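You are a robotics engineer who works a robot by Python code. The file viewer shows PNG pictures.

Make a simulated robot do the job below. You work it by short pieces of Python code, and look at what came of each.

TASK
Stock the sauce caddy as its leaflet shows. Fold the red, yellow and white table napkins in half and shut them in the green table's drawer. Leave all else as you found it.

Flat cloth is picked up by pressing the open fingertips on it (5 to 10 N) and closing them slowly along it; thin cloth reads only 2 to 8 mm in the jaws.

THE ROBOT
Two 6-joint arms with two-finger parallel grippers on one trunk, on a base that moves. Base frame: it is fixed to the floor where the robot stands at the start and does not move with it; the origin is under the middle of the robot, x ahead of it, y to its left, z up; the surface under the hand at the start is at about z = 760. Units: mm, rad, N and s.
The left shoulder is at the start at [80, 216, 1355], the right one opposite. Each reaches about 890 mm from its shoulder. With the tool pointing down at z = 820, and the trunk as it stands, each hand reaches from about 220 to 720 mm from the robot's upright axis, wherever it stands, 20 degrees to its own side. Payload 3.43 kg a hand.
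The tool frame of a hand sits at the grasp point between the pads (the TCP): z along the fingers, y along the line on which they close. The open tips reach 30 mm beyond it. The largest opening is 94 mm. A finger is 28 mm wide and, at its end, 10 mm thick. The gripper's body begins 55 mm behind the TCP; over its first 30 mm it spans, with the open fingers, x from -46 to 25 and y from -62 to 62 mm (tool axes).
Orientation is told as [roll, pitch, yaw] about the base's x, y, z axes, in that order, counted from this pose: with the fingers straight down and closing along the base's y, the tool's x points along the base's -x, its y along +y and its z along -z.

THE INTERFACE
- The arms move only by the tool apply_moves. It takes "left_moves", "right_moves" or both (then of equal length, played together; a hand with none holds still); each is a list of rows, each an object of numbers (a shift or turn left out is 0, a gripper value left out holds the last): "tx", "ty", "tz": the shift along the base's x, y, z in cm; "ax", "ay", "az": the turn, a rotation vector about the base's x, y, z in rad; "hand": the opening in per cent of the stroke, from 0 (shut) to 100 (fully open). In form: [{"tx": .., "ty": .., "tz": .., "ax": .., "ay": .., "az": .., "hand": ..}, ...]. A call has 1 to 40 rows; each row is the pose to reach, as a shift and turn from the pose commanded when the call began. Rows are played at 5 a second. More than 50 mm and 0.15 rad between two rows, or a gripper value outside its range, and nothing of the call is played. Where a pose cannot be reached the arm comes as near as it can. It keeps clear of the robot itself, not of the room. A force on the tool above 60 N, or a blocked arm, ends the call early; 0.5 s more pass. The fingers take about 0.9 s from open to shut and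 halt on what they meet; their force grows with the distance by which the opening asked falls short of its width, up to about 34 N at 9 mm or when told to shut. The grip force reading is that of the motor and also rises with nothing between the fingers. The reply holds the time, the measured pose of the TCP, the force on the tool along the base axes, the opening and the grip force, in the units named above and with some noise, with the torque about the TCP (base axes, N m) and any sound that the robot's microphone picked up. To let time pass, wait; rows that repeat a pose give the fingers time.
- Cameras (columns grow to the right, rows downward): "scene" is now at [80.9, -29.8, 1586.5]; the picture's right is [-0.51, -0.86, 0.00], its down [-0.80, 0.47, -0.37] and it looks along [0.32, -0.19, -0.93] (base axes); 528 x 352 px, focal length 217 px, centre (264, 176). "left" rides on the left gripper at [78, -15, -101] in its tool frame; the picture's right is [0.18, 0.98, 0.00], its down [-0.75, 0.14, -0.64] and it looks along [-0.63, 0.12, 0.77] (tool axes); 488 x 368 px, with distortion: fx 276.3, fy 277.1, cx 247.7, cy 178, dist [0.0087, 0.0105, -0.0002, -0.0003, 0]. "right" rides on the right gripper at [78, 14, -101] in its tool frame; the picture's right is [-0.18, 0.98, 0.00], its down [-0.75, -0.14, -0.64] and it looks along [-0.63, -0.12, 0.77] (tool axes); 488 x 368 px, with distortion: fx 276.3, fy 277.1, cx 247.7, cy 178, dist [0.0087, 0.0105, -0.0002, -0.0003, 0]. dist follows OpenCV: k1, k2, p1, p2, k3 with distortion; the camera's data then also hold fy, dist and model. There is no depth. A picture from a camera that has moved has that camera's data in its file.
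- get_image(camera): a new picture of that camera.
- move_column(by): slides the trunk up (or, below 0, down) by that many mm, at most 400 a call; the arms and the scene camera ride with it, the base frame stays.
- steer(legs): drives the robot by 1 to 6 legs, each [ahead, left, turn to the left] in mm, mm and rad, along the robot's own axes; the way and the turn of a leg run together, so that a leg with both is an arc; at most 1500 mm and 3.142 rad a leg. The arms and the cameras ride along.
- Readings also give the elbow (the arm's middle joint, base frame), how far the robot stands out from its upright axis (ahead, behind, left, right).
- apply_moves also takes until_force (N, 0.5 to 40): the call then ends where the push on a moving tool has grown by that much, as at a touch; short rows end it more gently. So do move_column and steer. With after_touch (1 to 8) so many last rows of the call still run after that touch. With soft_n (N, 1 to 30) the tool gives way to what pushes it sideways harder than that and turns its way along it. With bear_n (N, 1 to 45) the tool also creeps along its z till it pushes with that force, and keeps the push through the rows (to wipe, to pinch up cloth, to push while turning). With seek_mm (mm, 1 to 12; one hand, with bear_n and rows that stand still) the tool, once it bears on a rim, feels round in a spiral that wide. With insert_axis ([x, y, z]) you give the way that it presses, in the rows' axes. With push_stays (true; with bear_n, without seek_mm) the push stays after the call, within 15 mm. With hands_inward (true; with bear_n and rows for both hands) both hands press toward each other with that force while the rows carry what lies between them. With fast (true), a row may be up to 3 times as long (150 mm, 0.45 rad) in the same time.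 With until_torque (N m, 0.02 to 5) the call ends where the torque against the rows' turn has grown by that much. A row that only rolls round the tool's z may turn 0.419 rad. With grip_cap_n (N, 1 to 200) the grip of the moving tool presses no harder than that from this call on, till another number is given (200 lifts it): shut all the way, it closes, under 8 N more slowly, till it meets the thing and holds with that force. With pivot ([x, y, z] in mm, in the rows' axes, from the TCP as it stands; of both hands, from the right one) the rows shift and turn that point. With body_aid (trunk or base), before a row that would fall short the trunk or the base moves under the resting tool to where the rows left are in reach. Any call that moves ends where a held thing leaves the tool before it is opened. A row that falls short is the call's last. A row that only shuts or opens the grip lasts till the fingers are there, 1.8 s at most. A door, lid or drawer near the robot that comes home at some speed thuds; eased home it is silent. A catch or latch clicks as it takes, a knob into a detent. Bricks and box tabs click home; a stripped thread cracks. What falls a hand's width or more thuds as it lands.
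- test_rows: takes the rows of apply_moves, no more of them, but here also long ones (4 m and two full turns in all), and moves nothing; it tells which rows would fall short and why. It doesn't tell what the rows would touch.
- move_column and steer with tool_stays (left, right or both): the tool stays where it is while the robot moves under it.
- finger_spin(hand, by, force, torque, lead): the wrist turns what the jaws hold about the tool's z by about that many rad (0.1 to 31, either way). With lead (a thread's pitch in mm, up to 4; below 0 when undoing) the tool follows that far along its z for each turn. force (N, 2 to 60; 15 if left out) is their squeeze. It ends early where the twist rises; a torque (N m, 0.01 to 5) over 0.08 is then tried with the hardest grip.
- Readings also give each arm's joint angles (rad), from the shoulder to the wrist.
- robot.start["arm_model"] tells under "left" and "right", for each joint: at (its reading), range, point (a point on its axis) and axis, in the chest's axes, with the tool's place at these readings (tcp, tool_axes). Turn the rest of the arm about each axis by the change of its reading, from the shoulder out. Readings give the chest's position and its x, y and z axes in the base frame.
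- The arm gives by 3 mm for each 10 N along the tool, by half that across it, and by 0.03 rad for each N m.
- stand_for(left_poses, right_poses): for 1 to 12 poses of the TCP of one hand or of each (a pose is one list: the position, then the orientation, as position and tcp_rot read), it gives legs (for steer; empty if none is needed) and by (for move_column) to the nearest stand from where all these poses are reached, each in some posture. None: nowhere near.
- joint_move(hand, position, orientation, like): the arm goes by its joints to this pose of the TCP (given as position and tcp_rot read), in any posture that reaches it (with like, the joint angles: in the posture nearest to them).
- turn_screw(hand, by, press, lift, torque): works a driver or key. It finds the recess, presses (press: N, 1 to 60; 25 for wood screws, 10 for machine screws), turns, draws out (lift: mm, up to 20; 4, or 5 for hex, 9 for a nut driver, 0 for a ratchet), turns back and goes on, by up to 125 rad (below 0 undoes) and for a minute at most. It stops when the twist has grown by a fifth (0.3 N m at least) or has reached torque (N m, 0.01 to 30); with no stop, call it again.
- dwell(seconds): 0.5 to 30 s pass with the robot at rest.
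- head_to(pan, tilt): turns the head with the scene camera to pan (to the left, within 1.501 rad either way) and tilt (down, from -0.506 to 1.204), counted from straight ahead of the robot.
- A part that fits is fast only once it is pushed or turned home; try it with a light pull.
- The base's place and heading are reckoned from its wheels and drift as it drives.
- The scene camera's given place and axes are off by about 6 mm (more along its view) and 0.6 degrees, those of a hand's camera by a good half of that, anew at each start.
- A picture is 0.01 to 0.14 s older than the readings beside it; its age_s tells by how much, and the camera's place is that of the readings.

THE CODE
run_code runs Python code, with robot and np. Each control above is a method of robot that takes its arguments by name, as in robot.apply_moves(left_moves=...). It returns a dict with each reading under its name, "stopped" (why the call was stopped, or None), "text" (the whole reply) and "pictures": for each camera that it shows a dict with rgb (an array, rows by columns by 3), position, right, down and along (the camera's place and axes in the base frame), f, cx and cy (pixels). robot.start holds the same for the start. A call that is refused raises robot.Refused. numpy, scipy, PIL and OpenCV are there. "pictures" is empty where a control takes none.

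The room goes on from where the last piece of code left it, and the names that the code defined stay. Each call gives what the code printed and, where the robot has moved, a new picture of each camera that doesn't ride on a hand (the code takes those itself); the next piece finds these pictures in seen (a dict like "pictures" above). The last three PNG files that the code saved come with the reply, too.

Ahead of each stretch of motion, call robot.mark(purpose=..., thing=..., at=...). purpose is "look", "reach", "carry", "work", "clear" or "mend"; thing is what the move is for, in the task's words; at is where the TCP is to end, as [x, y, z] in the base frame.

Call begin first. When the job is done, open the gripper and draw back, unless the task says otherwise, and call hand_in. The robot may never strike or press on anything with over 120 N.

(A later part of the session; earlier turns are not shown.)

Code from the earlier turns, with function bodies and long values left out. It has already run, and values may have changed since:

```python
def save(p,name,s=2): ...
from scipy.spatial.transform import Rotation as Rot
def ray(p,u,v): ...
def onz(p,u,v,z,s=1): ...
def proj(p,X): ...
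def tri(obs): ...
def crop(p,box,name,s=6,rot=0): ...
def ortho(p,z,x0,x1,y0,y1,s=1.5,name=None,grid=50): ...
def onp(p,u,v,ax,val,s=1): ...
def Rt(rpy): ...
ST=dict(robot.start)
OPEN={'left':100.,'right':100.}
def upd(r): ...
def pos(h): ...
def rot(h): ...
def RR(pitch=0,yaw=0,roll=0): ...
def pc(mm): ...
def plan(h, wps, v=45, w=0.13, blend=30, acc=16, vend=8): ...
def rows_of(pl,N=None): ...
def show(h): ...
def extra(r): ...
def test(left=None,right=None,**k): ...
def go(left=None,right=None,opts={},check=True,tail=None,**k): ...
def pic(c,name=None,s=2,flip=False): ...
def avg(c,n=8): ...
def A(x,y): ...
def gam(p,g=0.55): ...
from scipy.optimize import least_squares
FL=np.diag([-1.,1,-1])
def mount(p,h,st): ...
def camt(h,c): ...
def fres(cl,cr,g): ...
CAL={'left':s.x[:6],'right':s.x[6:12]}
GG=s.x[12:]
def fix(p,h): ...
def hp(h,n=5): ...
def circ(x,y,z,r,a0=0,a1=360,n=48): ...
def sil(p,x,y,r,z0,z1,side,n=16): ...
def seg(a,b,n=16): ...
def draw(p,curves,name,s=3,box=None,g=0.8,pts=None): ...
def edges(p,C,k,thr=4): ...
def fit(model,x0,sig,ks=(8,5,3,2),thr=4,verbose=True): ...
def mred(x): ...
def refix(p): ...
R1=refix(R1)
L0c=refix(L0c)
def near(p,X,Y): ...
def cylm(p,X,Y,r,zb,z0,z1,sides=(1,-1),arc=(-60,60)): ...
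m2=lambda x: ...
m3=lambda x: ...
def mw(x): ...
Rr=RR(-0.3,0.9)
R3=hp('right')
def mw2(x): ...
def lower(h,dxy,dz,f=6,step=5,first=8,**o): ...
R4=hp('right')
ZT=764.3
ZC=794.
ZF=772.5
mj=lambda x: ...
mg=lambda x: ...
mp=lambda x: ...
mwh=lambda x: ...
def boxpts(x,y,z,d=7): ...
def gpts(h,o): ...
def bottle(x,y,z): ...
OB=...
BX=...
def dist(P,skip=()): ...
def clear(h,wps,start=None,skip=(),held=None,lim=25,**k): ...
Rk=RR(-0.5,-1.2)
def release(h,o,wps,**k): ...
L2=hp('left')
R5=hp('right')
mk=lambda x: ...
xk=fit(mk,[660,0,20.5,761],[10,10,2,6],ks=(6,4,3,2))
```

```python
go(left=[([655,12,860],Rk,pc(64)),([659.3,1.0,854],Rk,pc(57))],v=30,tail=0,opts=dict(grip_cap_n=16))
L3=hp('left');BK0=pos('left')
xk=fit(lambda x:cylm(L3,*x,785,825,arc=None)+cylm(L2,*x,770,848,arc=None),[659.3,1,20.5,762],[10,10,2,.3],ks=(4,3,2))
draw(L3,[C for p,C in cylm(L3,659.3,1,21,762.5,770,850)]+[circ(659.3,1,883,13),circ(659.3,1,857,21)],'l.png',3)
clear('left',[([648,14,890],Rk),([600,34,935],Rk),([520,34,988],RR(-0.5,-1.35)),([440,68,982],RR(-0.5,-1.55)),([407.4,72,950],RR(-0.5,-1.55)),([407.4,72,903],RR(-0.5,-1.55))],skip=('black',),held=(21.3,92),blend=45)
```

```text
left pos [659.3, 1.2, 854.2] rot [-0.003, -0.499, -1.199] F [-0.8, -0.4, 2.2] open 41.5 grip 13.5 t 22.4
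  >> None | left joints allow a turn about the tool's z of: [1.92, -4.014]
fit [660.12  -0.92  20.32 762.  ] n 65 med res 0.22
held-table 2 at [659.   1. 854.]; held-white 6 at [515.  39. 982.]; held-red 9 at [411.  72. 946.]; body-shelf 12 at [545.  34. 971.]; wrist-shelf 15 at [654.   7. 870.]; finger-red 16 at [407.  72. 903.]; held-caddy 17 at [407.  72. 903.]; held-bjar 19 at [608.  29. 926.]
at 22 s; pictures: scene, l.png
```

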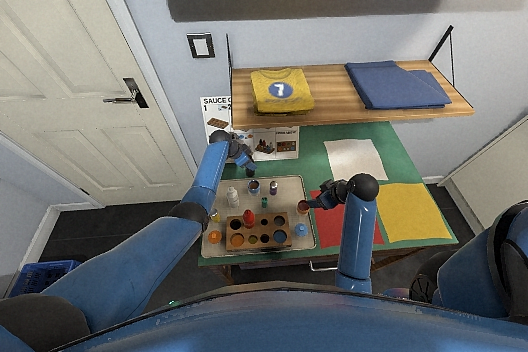

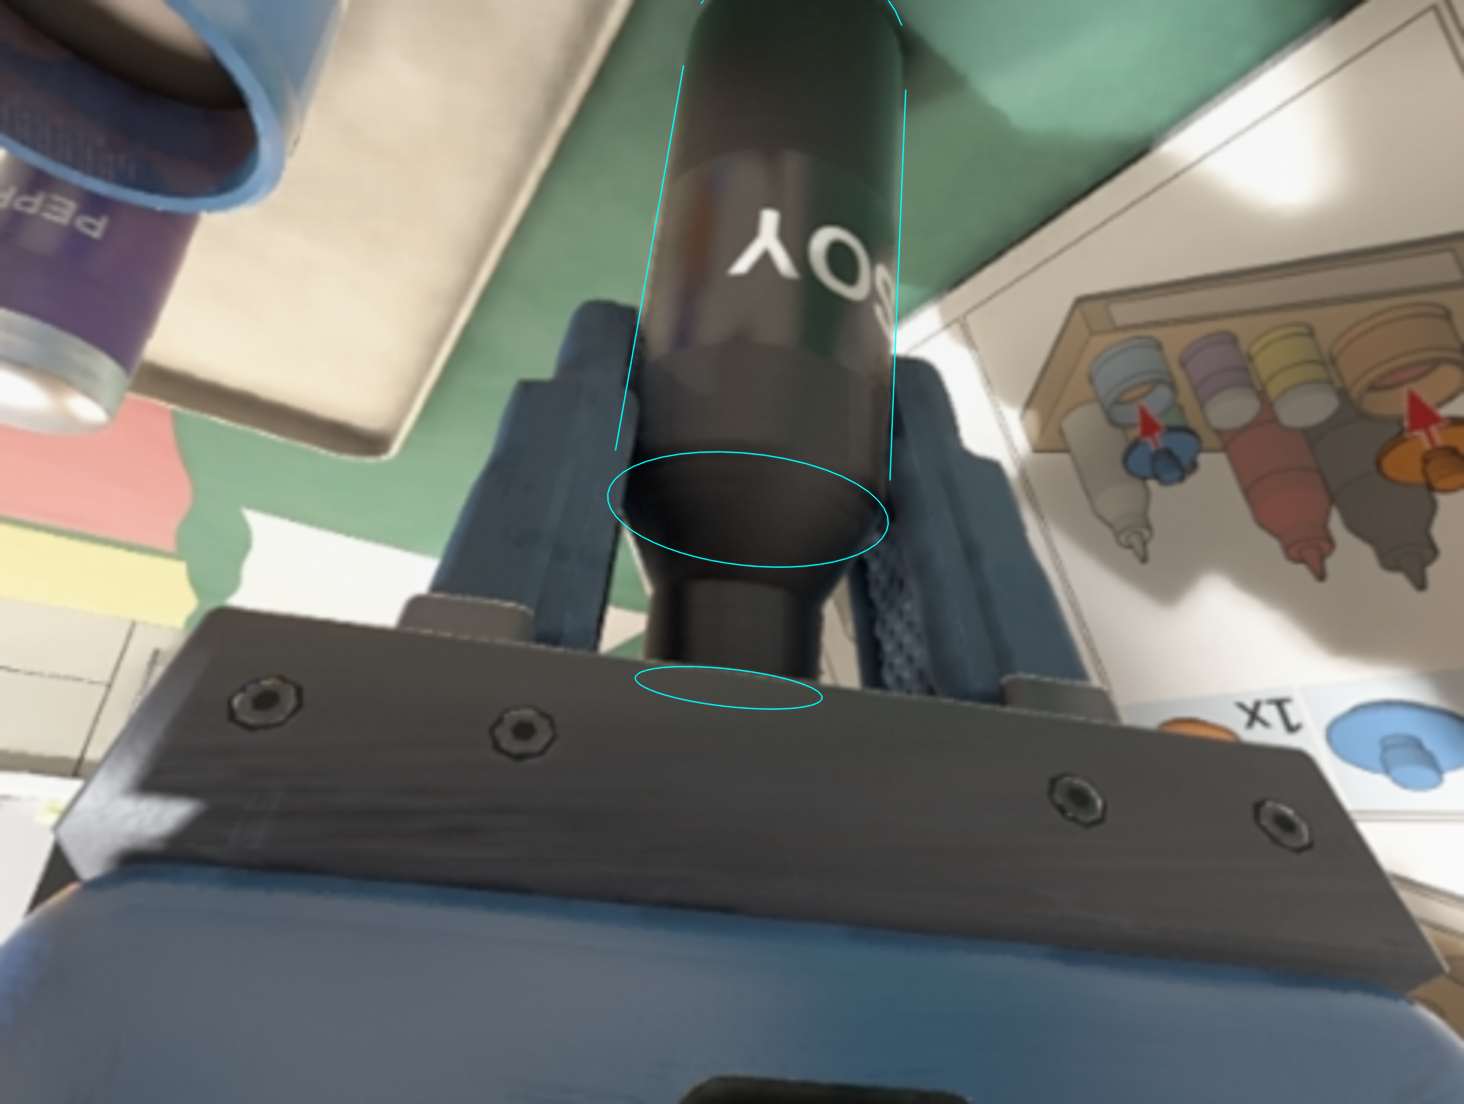

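```python
robot.mark(purpose='carry',thing='black sauce bottle',at=[407.4,73,863])
Rk2=RR(-0.5,-1.55)
wp=[([648,14,890],Rk),([595,34,932],Rk),([510,24,988],RR(-0.5,-1.35)),([440,72,984],Rk2),([407.4,75,950],Rk2),([407.4,73,898],Rk2)]
clear('left',wp,skip=('black',),held=(21,92),blend=45)
go(left=wp,blend=45,v=40)
L4=hp('left')
draw(L4,[circ(407.4,72,ZC,22.4),circ(406.6,20.3,ZC,22.4),circ(405,-39,ZC,13.5),circ(404,-97,ZC,22.4),circ(344,-34,ZC,17),circ(345,11,ZC,17),circ(346,-92,ZC,26.5),circ(349,70,ZC,26.5)],'l.png',3)
```

```text
held-table 2 at [659.   1. 854.]; held-red 10 at [407.  73. 898.]; body-shelf 11 at [552.  29. 961.]; held-caddy 12 at [407.  73. 898.]; held-white 12 at [499.  35. 984.]; finger-red 14 at [407.  73. 898.]; held-bjar 15 at [603.  29. 925.]; wrist-shelf 16 at [654.   7. 870.]
Traceback (most recent call last):
  File "code21", line 6, in <module>
    go(left=wp,blend=45,v=40)
    ~~^^^^^^^^^^^^^^^^^^^^^^^
  File "code4", line 63, in go
    if 'every row is in reach' not in t: raise RuntimeError(t)
                                         ^^^^^^^^^^^^^^^^^^^^^
RuntimeError: left hand would fall short: row 9 (row 9: joint 5 at its end (1 is at the shoulder); short by 35.0 mm and 0.052 rad; another posture of the arm reaches the last pose; with body_aid the robot looks for a place from which the rows are in reach)
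at 22 s; pictures: scene
```

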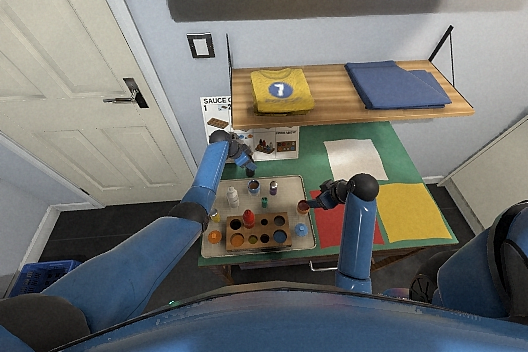

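```python
AM=robot.start['arm_model']
def fk(h,q):
    m=AM[h];R=np.eye(3);t=np.zeros(3);pts=[]
    for i in range(7):
        a=np.array(m['axis'][i]);p=np.array(m['point'][i]);pts.append(R@p+t)
        if np.linalg.norm(a)<.5: continue
        Ri=Rot.from_rotvec(a/np.linalg.norm(a)*(q[i]-m['at'][i])).as_matrix();t=t+R@(p-Ri@p);R=R@Ri
    return R@np.array(m['tcp'])+t,R@np.array(m['tool_axes']).T,np.array(pts)
def chest(): return np.array(ST['chest position'],float),np.array(ST['chest axes'],float).T
def ik(h,p,R,q0=None,ch=None):
    c,Rc=ch or chest();q0=np.array(q0 if q0 is not None else ST[h+'_joint angles'],float)
    pt=Rc.T@(np.array(p,float)-c);Rw=Rc.T@R.as_matrix()@FL
    def f(q):
        t,Rm,_=fk(h,q);return np.r_[t-pt,200*Rot.from_matrix(Rm@Rw.T).as_rotvec(),q[2]]
    s=least_squares(f,q0);return s.x,np.linalg.norm(s.fun),fk(h,s.x)[2]@Rc.T+c
print(ST['chest position'],ST['left_joint angles'],ik('left',pos('left'),rot('left'))[0])
for p,R in [([510,24,988],RR(-0.5,-1.35)),([510,24,950],RR(-0.5,-1.2)),([440,72,984],Rk2),([450,55,940],RR(-.5,-1.2)),([450,55,940],Rk2),([407,73,930],Rk2),([407,73,930],RR(-.5,-1.35)),([407,73,898],Rk2)]:
    q,e,pp=ik('left',p,R);print(p,q,round(e,1),'| +100:',ik('left',p,R,ch=(chest()[0]+[0,0,100],chest()[1]))[0][5].round(2))
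```

```text
[0.1, -0.0, 1355.1] [-0.222, 0.625, 0.0, 0.909, 0.431, -1.271, -1.052] [-0.22  0.62  0.    0.91  0.43 -1.27 -1.05]
[510, 24, 988] [-0.23  0.28 -0.    1.89  0.47 -1.9  -0.9 ] 0.0 | +100: -1.64
[510, 24, 950] [-0.25  0.21  0.    1.87  0.41 -1.75 -0.81] 0.0 | +100: -1.48
[440, 72, 984] [-0.13  0.14 -0.    2.09  0.57 -2.07 -1.11] 0.0 | +100: -1.8
[450, 55, 940] [-0.2   0.03  0.    2.06  0.42 -1.78 -0.84] 0.0 | +100: -1.49
[450, 55, 940] [-0.17  0.11  0.    1.96  0.53 -1.92 -1.16] 0.0 | +100: -1.65
[407, 73, 930] [-0.14 -0.02 -0.    2.08  0.53 -1.93 -1.19] 0.0 | +100: -1.65
[407, 73, 930] [-0.15 -0.07 -0.    2.14  0.48 -1.84 -1.01] 0.0 | +100: -1.55
[407, 73, 898] [-0.14 -0.05  0.    2.01  0.51 -1.84 -1.24] 0.0 | +100: -1.56
at 22 s; pictures: none, as the robot has not moved
```

```python
Rk2=RR(-0.5,-1.5)
wp=[([648,14,890],Rk),([595,32,932],Rk),([505,20,972],Rk),([440,76,960],RR(-0.5,-1.25)),([407.4,76,930],RR(-0.5,-1.42)),([407.3,73,898],Rk2)]
clear('left',wp,skip=('black',),held=(21,92),blend=45)
go(left=wp,blend=45,v=40)
L4=hp('left')
draw(L4,[circ(407.4,72,ZC,22.4),circ(406.6,20.3,ZC,22.4),circ(405,-39,ZC,13.5),circ(404,-97,ZC,22.4),circ(344,-34,ZC,17),circ(345,11,ZC,17),circ(346,-92,ZC,26.5),circ(349,70,ZC,26.5)],'l.png',3)
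```

```text
held-table 2 at [659.   1. 854.]; held-red 10 at [407.  73. 898.]; held-white 11 at [477.  44. 967.]; held-caddy 12 at [407.  73. 898.]; finger-red 13 at [407.  73. 898.]; held-bjar 14 at [605.  27. 923.]; body-shelf 15 at [605.  27. 923.]; wrist-shelf 15 at [654.   7. 870.]
left pos [407.6, 72.8, 897.6] rot [0.0, -0.499, -1.503] F [-0.1, -1.3, -1.7] open 41.4 grip 17.0 t 25.3
  >> None | left joints allow a turn about the tool's z of: [1.745, -4.189]
at 25 s; pictures: scene, l.png
```

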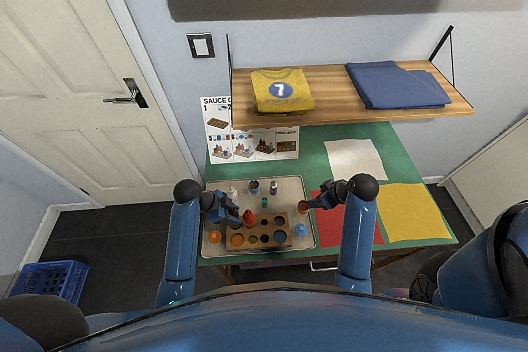

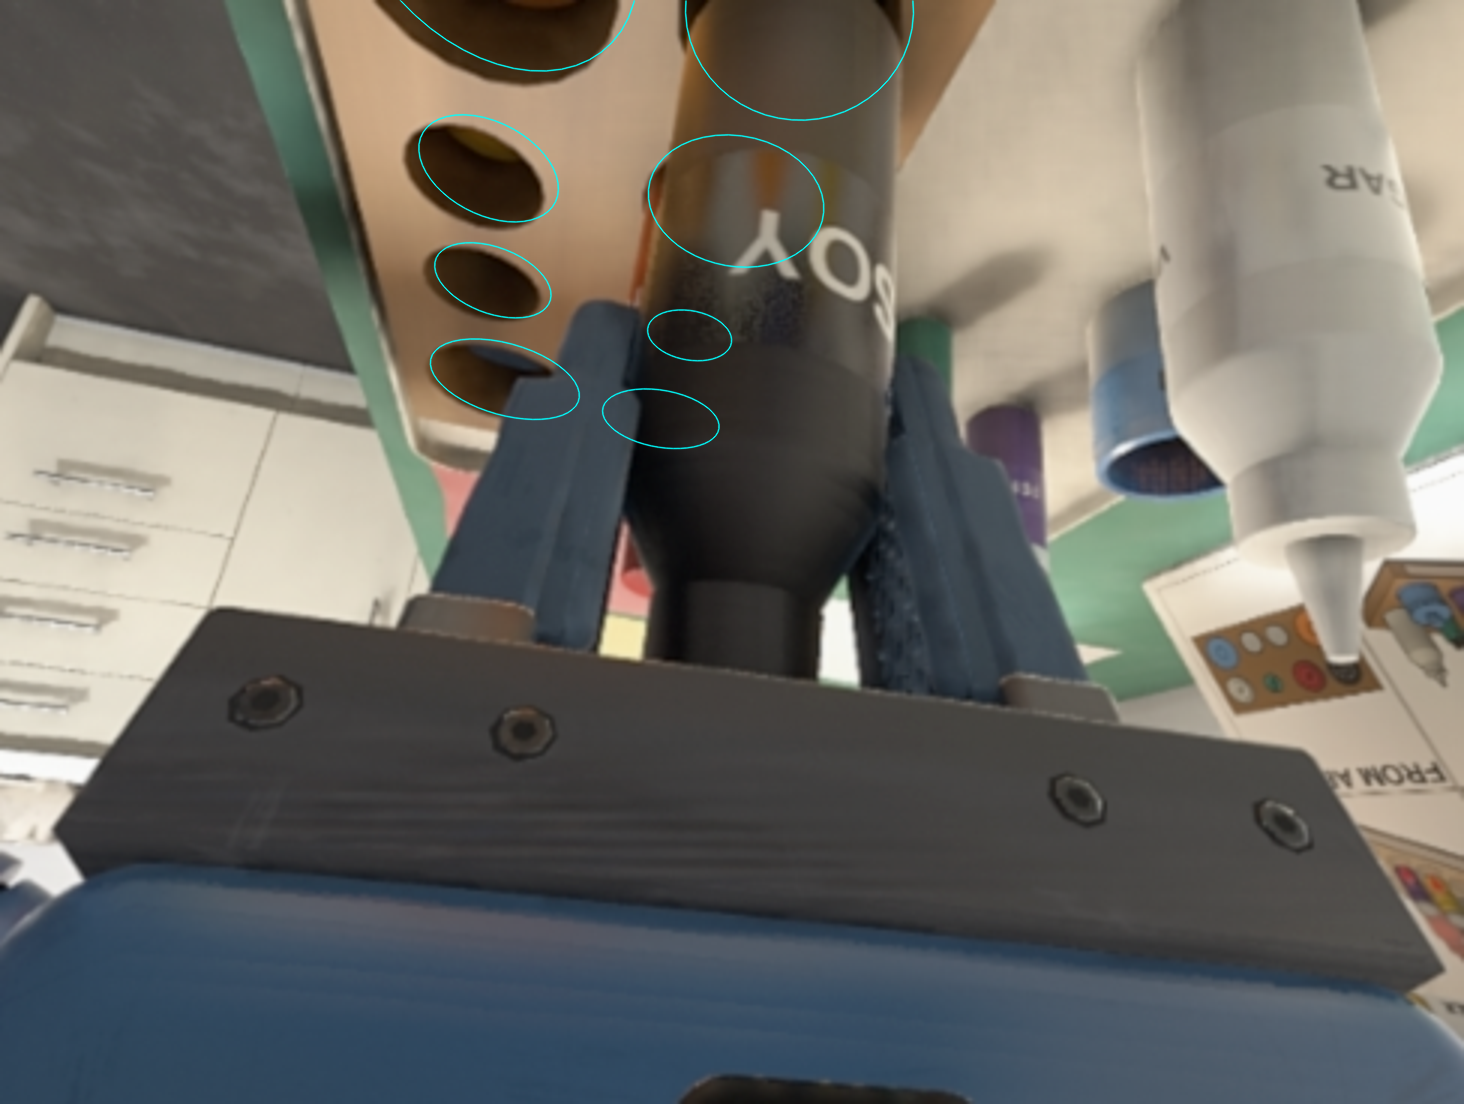

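```python
xb=fit(lambda x:cylm(L4,*x,822,868,arc=None),[407.4,71.5,20.7,806],[10,1,.2,.3],ks=(4,3,2))
xw=fit(lambda x:[(L4,circ(x[0],x[1],ZC,22.4,168,192,10)),(L4,circ(x[0],x[1],ZC,22.4,-2,15,8))],[406,72],[5,.5],ks=(3,2))
W={}
W['yellow']=fit(lambda x:[(L4,circ(x[0],x[1],ZC,x[2]))],[341.5,10,16.5],[5,5,2],ks=(4,3,2))
W['purple']=fit(lambda x:[(L4,circ(x[0],x[1],ZC,x[2]))],[341,-34,16.5],[5,5,2],ks=(4,3,2))
W['orange']=fit(lambda x:[(L4,circ(x[0],x[1],ZC,x[2],190,330,30))],[345,69,26.5],[5,5,2],ks=(4,3,2))
print('right cam orange',fit(lambda x:[(R4,circ(x[0],x[1],ZC,x[2])),(R3,circ(x[0],x[1],ZC,x[2],-20,140))],[345,69,26.5],[5,5,2],ks=(6,4,3,2)))
W['green']=fit(lambda x:[(R4,circ(x[0],x[1],ZC,x[2],-20,160)),(R5,circ(x[0],x[1],ZC,x[2]))],[405,-39,13.5],[5,5,2],ks=(8,6,4,3,2))
W['white']=fit(lambda x:[(R5,circ(x[0],x[1],ZC,x[2]))],[404,-97,22.4],[5,5,2],ks=(6,4,3,2))
draw(L4,[circ(*W[k][:2],ZC,W[k][2]) for k in W]+[circ(xw[0],xw[1],ZC,22.4)]+[C for p,C in cylm(L4,*xb,808,868,arc=None)],'l.png',5,(100,0,340,150))
draw(R5,[circ(*W[k][:2],ZC,W[k][2]) for k in W]+[circ(406.6,20.3,ZC,22.4),circ(445,-197,822,24.5)],'r.png',5,(210,0,488,150))
```

```text
fit [407.48  70.28  20.34 806.  ] n 33 med res 0.49
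fit [406.14  71.79] n 12 med res 0.29
fit [341.17   6.86  17.1 ] n 51 med res 0.05
fit [340.5  -37.04  16.96] n 51 med res 0.06
fit [346.03  65.19  26.32] n 27 med res 0.04
fit [346.64  67.81  26.05] n 93 med res 0.02
right cam orange [346.64  67.81  26.05]
fit [405.39 -38.58  13.76] n 92 med res 0.26
fit [403.94 -98.06  21.97] n 51 med res 0.02
at 25 s; pictures: l.png, r.png
```

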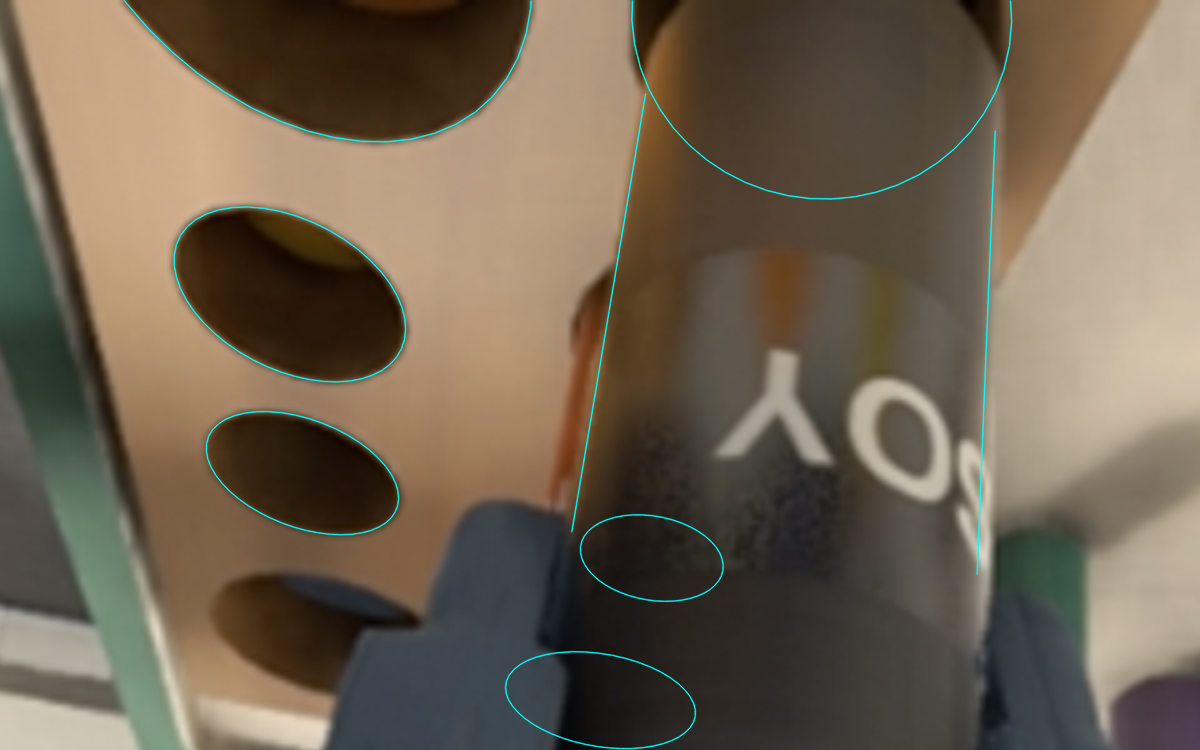

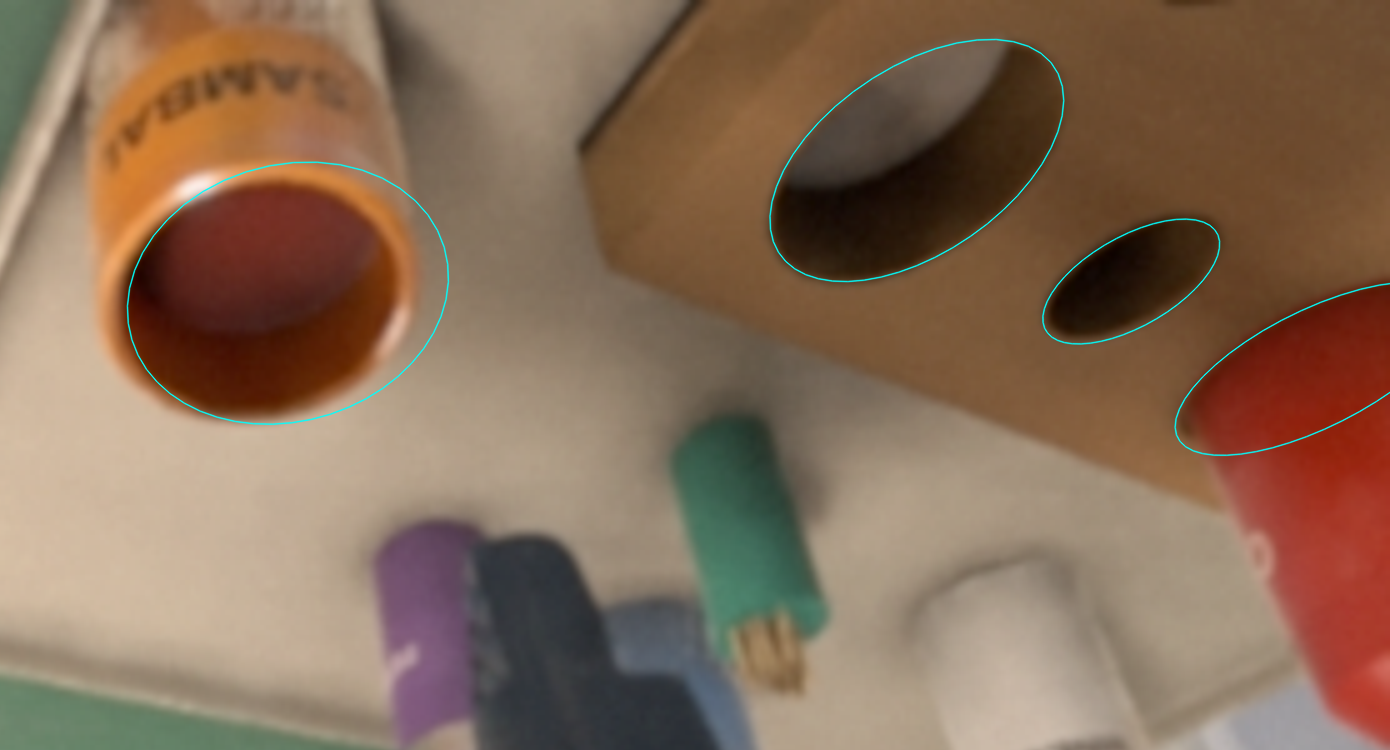

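```python
lower('left',(-1.2,0),-40,first=5)
print('bottom z',pos('left')[2]-BK0[2]+762)
L5=hp('left');save(gam(L5,.8),'l.png',2)
```

```text
left pos [406.5, 73.1, 865.9] rot [-0.002, -0.499, -1.501] F [0.9, -0.4, -0.9] open 41.4 grip 16.7 t 27.4
  >> stopped in row 8 (left hand): the force on the tool changed by as much as was asked; the commanded pose now lies on the row's line, as far along as the tool got | left joints allow a turn about the tool's z of: [1.745, -4.189] / stopped in row 8 (left hand): the force on the tool changed by as much as was asked; the commanded pose now lies on the row's line, as far along as the tool got
bottom z 773.6999999999999
at 27 s; pictures: scene, l.png
```

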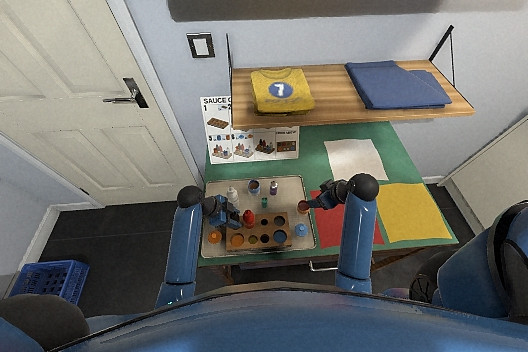

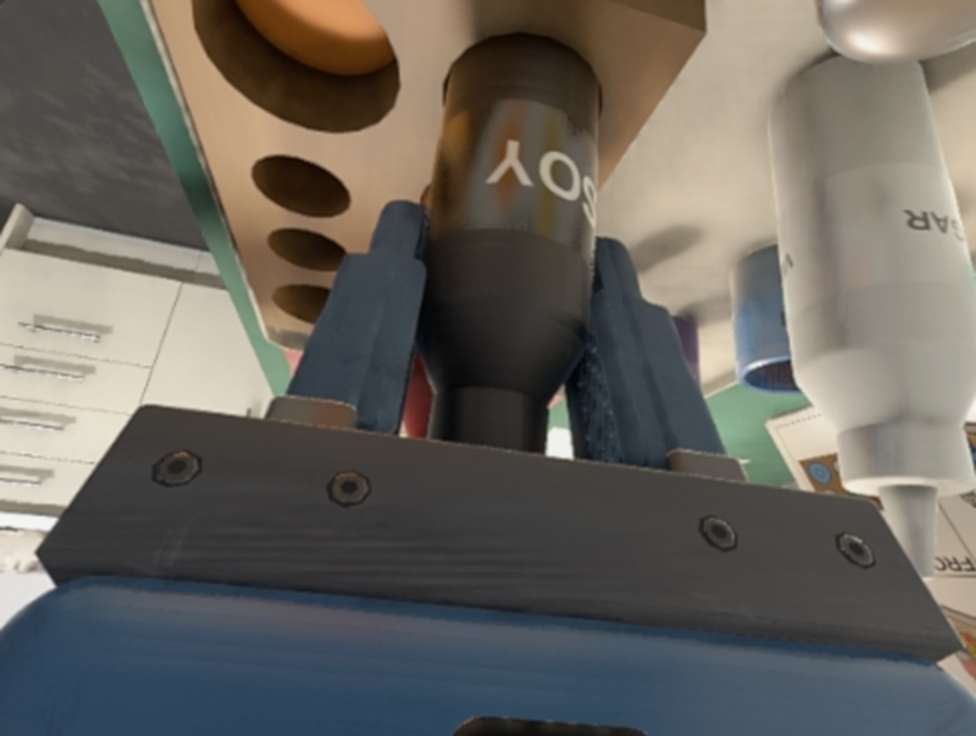

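```python
OB['black']=bottle(406.6,71.5,ZF)
CAL0={h:CAL[h].copy() for h in CAL}
def withcal(p,c):
    h=p['hand'];bak=CAL[h];CAL[h]=c;q=fix(p['raw'],h);CAL[h]=bak
    if 'sm' not in p: edges(p,circ(400,0,790,20),2)
    q['sm']=p['sm'];return q
WN=['black','red','green','white','orange','yellow','purple','blue']
w0=np.array([[407,71.5,22.4],[406.6,20.3,22.4],[405.4,-38.6,13.7],[404,-98,22.2],[346.3,67,26.2],[341.5,8.5,17],[341,-35.5,17],[343,-93,26.2]])
arcs=[(L0c,0,-100,110),(L0c,1,-85,75),(L0c,2,-45,30),(R3,0,100,235),(R3,1,-85,-45),(R3,1,165,195),(R3,4,-20,140),(R4,4,0,360),(R4,2,-20,160),(R4,0,120,230),(R5,2,0,360),(R5,3,0,360),(L4,4,190,330),(L4,5,0,360),(L4,6,0,360),(L4,7,90,230),(L5,4,190,360),(L5,5,0,360),(L5,6,80,260)]
def BA(arcs,x0):
    x=x0.copy()
    def mdl(x):
        cs={'left':x[:6],'right':x[6:12]};cache={};o=[]
        for p,i,a0,a1 in arcs:
            if id(p) not in cache: cache[id(p)]=withcal(p,cs[p['hand']])
            w=x[26:].reshape(8,3)[i];o.append((cache[id(p)],circ(w[0],w[1],x[25],w[2],a0,a1,max(8,int((a1-a0)/12)))))
        return o
    for k in(4,3,2):
        E=[edges(p,C,k) for p,C in mdl(x)]
        f=lambda x:np.concatenate([((proj(p,C)-e)*n).sum(1)[ok]/1.5 for (p,C),(e,n,ok) in zip(mdl(x),E)]+[fres(x[:6],x[6:12],x[12:25]),(x[26:]-x0[26:])/5])
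        s=least_squares(f,x,loss='soft_l1',x_scale=np.r_[np.tile([1,1,1,.004,.004,.004],2),np.ones(len(x)-12)]);x=s.x
    print([round(float(np.median(np.abs(((proj(p,C)-e)*n).sum(1)[ok]))),2) for (p,C),(e,n,ok) in zip(mdl(x),E)])
    print(x[:3],x[3:6]*1e3,x[6:9],x[9:12]*1e3,'z',x[25]);print(x[26:].reshape(8,3));return x
XB=BA(arcs,np.r_[CAL['left'],CAL['right'],GG,ZC,w0.ravel()])
print(CAL0)
Rw1=RR(-0.3,-0.9);Rw2=RR(-0.3,-0.5)
clear('left',[([410,105,905],Rk2,pc(57)),([455,135,925],RR(-0.4,-1.15),pc(68)),([487,107,900],Rw1,pc(70)),([510,78,860],Rw1,pc(58))],start=(pos('left'),Rk2,pc(56)),blend=40)
clear('left',[([508,70,945],Rw1),([430,-75,950],Rw2),([404,-98,935],Rw2),([404,-98,905],Rw2)],start=([510,78,860],Rw1,pc(42)),skip=('white',),held=(21,96),blend=45)
```

```text
[0.22, 0.07, 0.56, 0.22, 0.23, 0.02, 0.13, 0.24, 0.01, 0.27, 0.27, 0.21, 0.22, 0.03, 0.12, 0.02, 0.21, 0.03, 0.06]
[-1.95 -1.1   0.26] [ 0.3   2.57 -7.95] [4.   0.64 0.73] [-4.56  1.39 -4.5 ] z 794.8834085946007
[[406.52  71.77  22.12]
 [405.73  20.04  22.16]
 [404.78 -39.12  13.63]
 [403.64 -98.45  21.98]
 [346.13  67.23  26.11]
 [341.19   9.22  17.  ]
 [340.45 -34.56  16.89]
 [344.03 -92.21  25.91]]
{'left': array([-3.02, -0.85,  1.15, -0.  ,  0.  , -0.01]), 'right': array([ 2.69,  0.21,  1.28,  0.  ,  0.  , -0.01])}
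finger-black 1 at [426. 116. 912.]; body-white 6 at [510.  78. 860.]; body-black 7 at [406.  73. 866.]; finger-white 8 at [510.  78. 860.]; finger-red 15 at [406.  73. 866.]
held-table 4 at [510.  78. 860.]; held-caddy 15 at [404. -98. 905.]; held-green 20 at [456. -27. 948.]; held-red 24 at [467.  -7. 948.]
at 27 s; pictures: none, as the robot has not moved
```

```python
CAL={'left':XB[:6].copy(),'right':XB[6:12].copy()};ZC=XB[25];W=dict(zip(WN,XB[26:].reshape(8,3)))
for n in 'L0c L2 L3 L4 L5 R1 R2 R3 R4 R5'.split(): globals()[n]=refix(globals()[n])
mwh=lambda x:cylm(R1,*x,ZT,775,850)+cylm(R5,*x,ZT,775,850)+cylm(L4,*x,ZT,800,850,arc=None)+cylm(L5,*x,ZT,790,850,sides=(-1,),arc=None)
xw=fit(mwh,[510,78,21],[10,10,1],ks=(5,3,2))
wp=[([409,122,922],Rk2,pc(58)),([455,140,932],RR(-0.4,-1.2),pc(68)),([485,108,902],Rw1,pc(70))]
clear('left',wp,start=(pos('left'),Rk2,pc(56)),blend=35)
robot.mark(purpose='reach',thing='white vinegar bottle',at=[510,78,861])
release('left',56,wp,blend=35,v=35)
L6=hp('left')
x2=fit(lambda x:cylm(L6,*x,ZT,775,850),xw,[10,10,1],ks=(5,3,2))
draw(L6,[C for p,C in cylm(L6,*xw,ZT,770,858)]+[circ(xw[0],xw[1],885,13)],'l.png',3)
```

```text
fit [509.17  76.94  21.3 ] n 130 med res 0.47
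finger-black 5 at [408.  95. 891.]; body-black 7 at [406.  73. 866.]; finger-red 15 at [406.  73. 866.]; finger-white 23 at [485. 108. 902.]
left pos [485.0, 107.5, 901.8] rot [0.003, -0.297, -0.901] F [0.2, -0.1, 0.9] open 68.4 grip 0.0 t 30.3
  >> None | left joints allow a turn about the tool's z of: [2.269, -3.665]
fit [509.19  77.66  19.9 ] n 49 med res 0.4
at 30 s; pictures: scene, l.png
```

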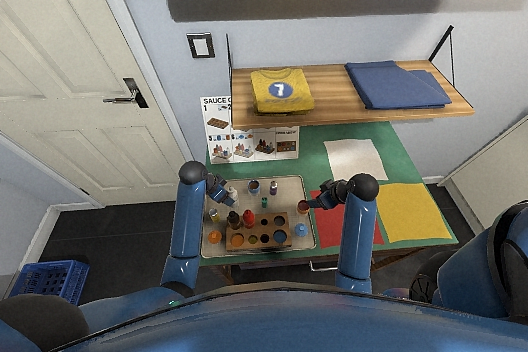

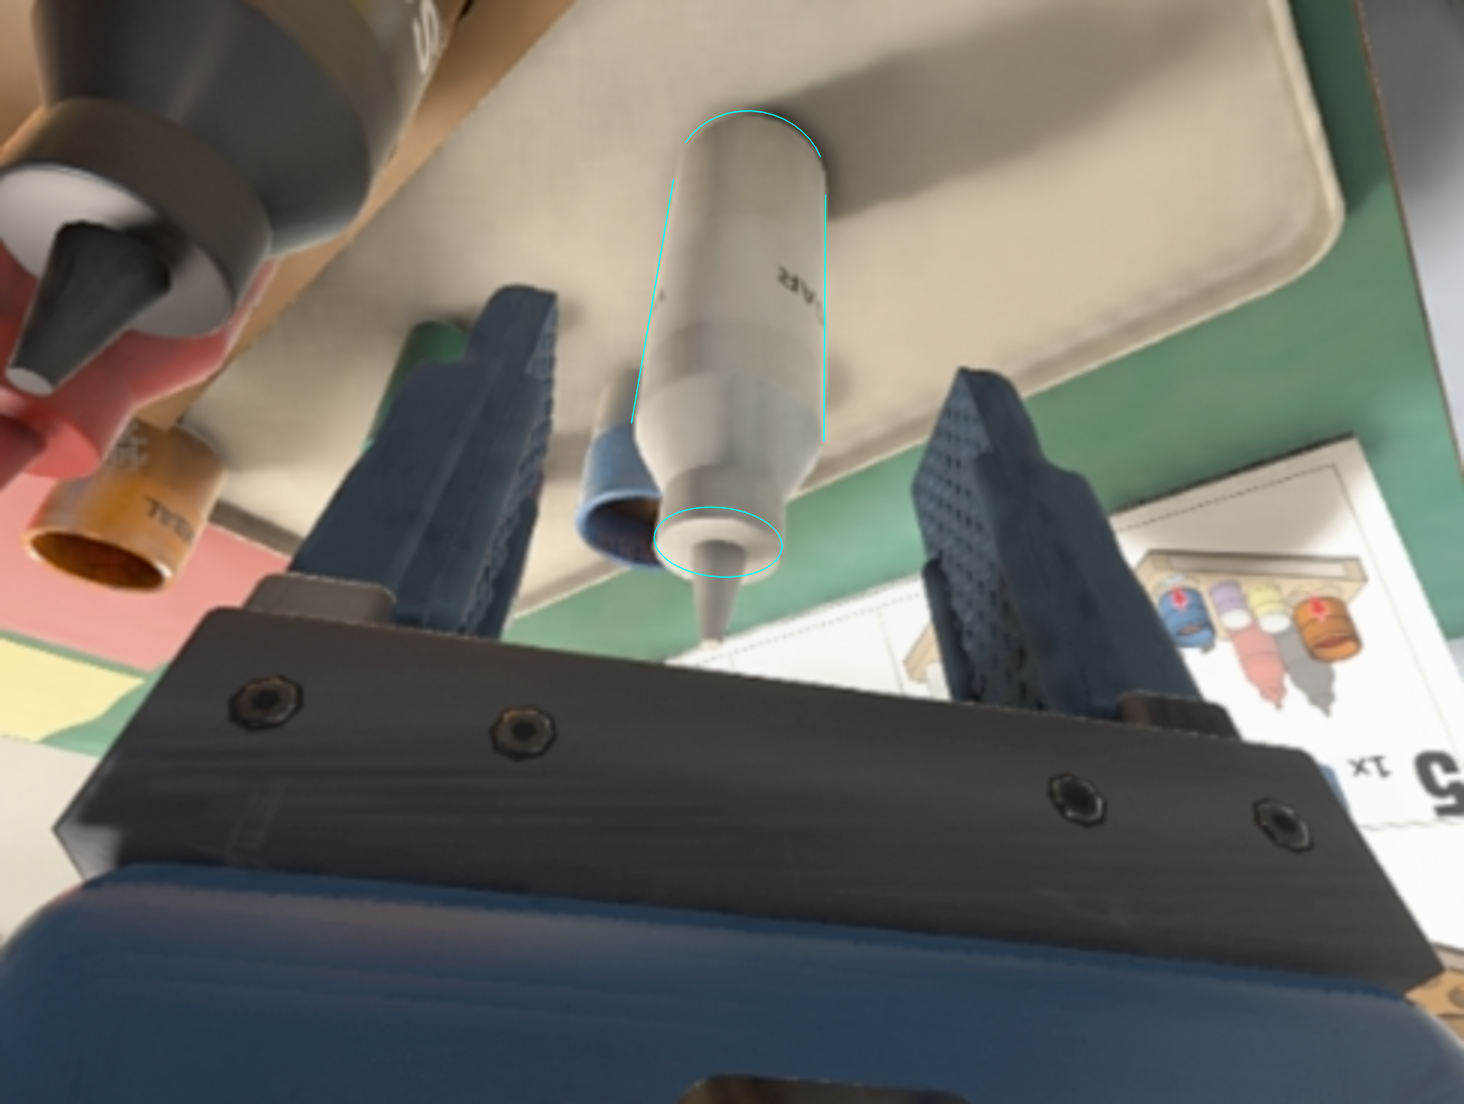

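```python
from scipy.spatial import cKDTree
_dist=dist
def other(h):
    o='left' if h=='right' else 'right';Rw=rot(o).as_matrix()@FL
    P=np.vstack(list(gpts(o,ST[o+'_opening']).values()))@Rw.T+pos(o);return cKDTree(P)
_clear=clear
def clear(h,*a,**k):
    global dist
    T=other(h)
    def dist(P,skip=()):
        o=_dist(P,skip);o['otherhand']=T.query(P)[0].min();return o
    _clear(h,*a,**k);dist=_dist
go(left=[([503,85,868],Rw1,pc(62)),([509.5,77.2,861],Rw1,pc(57))],v=30,tail=0,opts=dict(grip_cap_n=16))
L7=hp('left');WH0=pos('left')
xin=fit(lambda x:cylm(L7,*x,ZT,770,828),[509.5,77.2,20.7],[10,10,1],ks=(4,3,2))
for yw in(-0.5,-0.7):
    Rw2=RR(-0.3,yw)
    clear('left',[([508,70,945],Rw1),([430,-70,948],Rw2),([403.6,-98.4,930],Rw2),([403.6,-98.4,905],Rw2),([403.6,-98.4,868],Rw2)],skip=('white','caddy','table'),held=(21,96),blend=45,lim=45)
draw(L7,[C for p,C in cylm(L7,*xin,ZT,770,858)],'l.png',2)
```

```text
left pos [508.9, 77.5, 861.8] rot [0.003, -0.307, -0.902] F [1.0, -0.7, 0.7] open 41.2 grip 17.0 t 33.4
  >> None | left joints allow a turn about the tool's z of: [2.269, -3.491]
fit [510.81  76.02  21.12] n 48 med res 0.31
held-green 20 at [452. -30. 947.]; held-red 22 at [464.  -9. 947.]; body-black 26 at [509.  78. 862.]; body-otherhand 28 at [404. -98. 923.]; finger-black 41 at [509.  78. 862.]; cam-black 42 at [509.  78. 862.]; held-blid 42 at [404. -98. 868.]; finger-red 44 at [479.  19. 946.]
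held-green 20 at [452. -30. 947.]; held-red 22 at [464.  -9. 947.]; body-black 26 at [509.  78. 862.]; body-otherhand 34 at [406. -96. 929.]; body-red 41 at [404. -98. 868.]; finger-black 41 at [509.  78. 862.]; cam-black 42 at [509.  78. 862.]; held-blid 42 at [404. -98. 868.]; finger-red 43 at [479.  19. 946.]
at 33 s; pictures: scene, l.png
```

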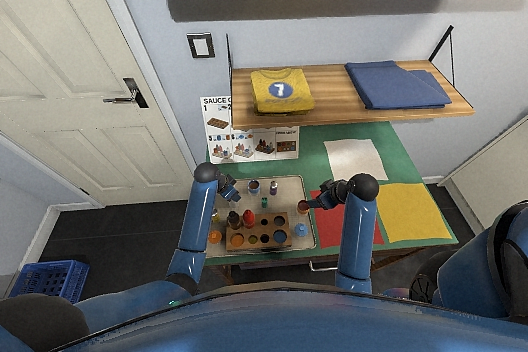

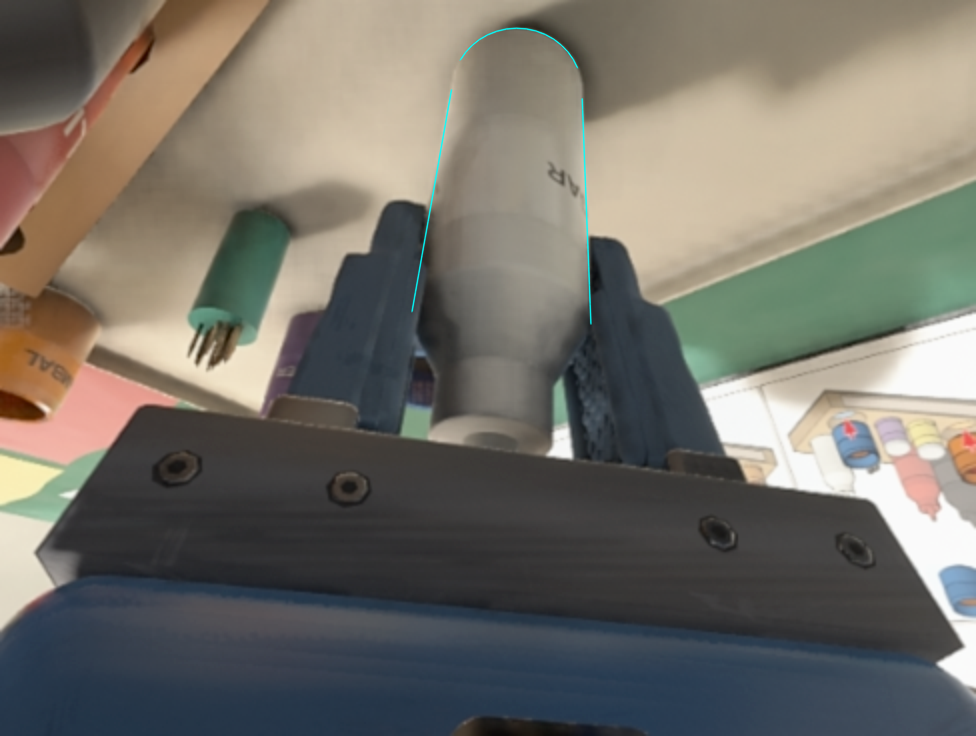

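```python
Rw2=RR(-0.3,-0.7)
robot.mark(purpose='carry',thing='white vinegar bottle',at=[403,-97.5,870])
go(left=[([508,70,945],Rw1),([430,-68,948],Rw2),([402.6,-97.6,928],Rw2),([402.6,-97.6,908],Rw2)],blend=45,v=40)
L8=hp('left');R6=hp('right')
zb=ZT+pos('left')[2]-WH0[2]
xb=fit(lambda x:cylm(L8,*x,zb,zb+6,zb+62),[404,-98.5,21],[10,10,1],ks=(4,3,2))
a=near(L8,404,-98)
xw=fit(lambda x:[(L8,circ(x[0],x[1],ZC,22.1,a-85,a+85,30))],[403.6,-98.4],[5,5],ks=(4,3,2))
xb2=fit(lambda x:cylm(R6,*x,zb,zb+6,zb+40),[404,-98.5,21],[10,10,1],ks=(4,3,2))
draw(L8,[circ(xw[0],xw[1],ZC,22.1)]+[C for p,C in cylm(L8,*xb,zb,zb+6,zb+62)],'l.png',4,(100,0,420,200))
draw(R6,[circ(*W['white'][:2],ZC,22.1)]+[C for p,C in cylm(R6,*xb,zb,zb+6,zb+62)],'r.png',4,(250,0,488,200))
```

```text
left pos [496.1, 49.5, 940.9] rot [-0.004, -0.297, -0.864] F [-1.7, -1.6, 0.7] open 27.6 grip 0.2 t 34.7
  >> stopped in row 4 (left hand): the held thing left the tool; the commanded pose is now the measured one | left joints allow a turn about the tool's z of: [2.443, -3.491] / stopped in row 4 (left hand): the held thing left the tool; the commanded pose is now the measured one
fit [404.44 -96.79  19.92] n 23 med res 0.44
fit [404.28 -98.88] n 16 med res 0.43
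fit [404.96 -97.28  19.97] n 23 med res 0.3
at 36 s; pictures: scene, l.png, r.png
```

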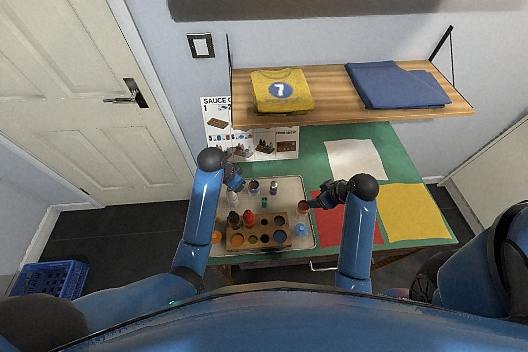

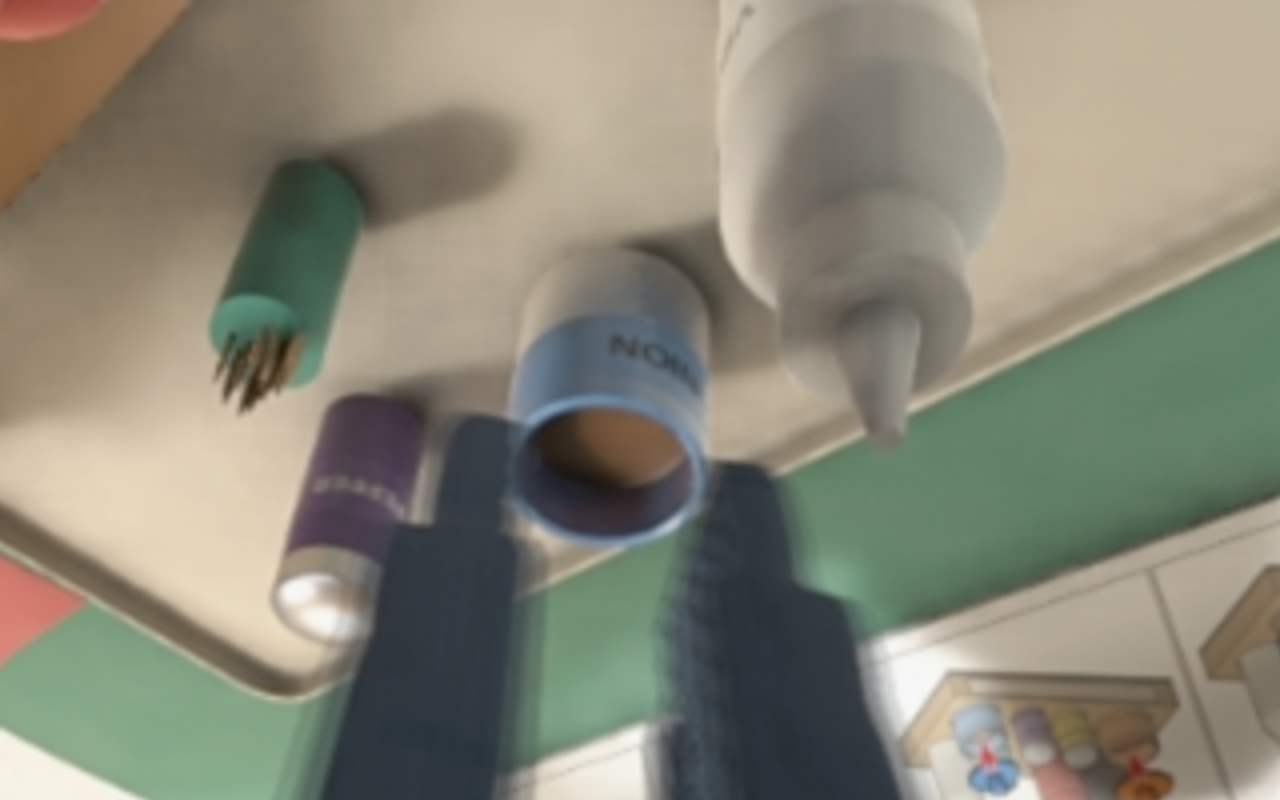

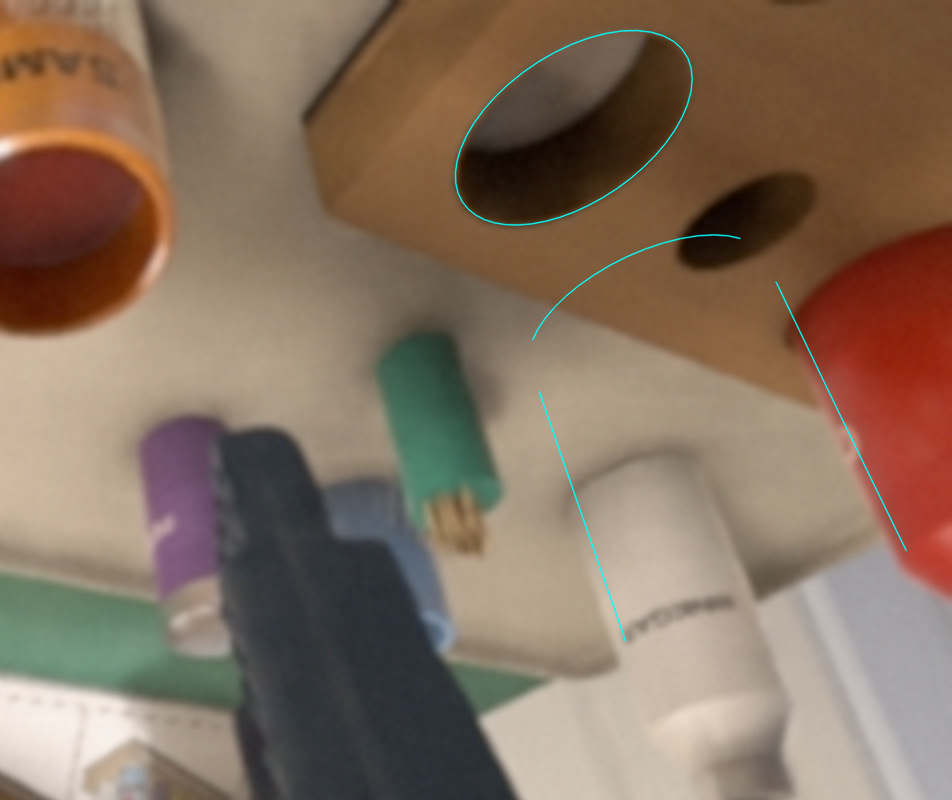

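```python
L8=hp('left');R6=hp('right');S2=avg('scene',6)
mwh=lambda x:cylm(R6,*x,ZT,775,850)+cylm(L8,*x,ZT,820,852,arc=None)
xw=fit(mwh,[510,77,21],[10,10,1],ks=(8,5,3,2))
print(tri([(L8,400+886,440,4),(R6,883,427,2)]))
draw(L8,[C for p,C in cylm(L8,*xw,ZT,770,858)]+[circ(xw[0],xw[1],885,13),circ(xw[0],xw[1],908,2)],'l.png',3)
draw(R6,[C for p,C in cylm(R6,*xw,ZT,770,858)]+[circ(xw[0],xw[1],885,13),circ(xw[0],xw[1],908,2)],'r.png',4,(300,60,488,240))
crop(S2,(190,145,330,275),'a.png',8)
```

```text
fit [512.06  79.72  20.8 ] n 75 med res 0.57
(array([513.55,  79.35, 904.15]), [1.4, 1.4])
at 36 s; pictures: l.png, r.png, a.png
```

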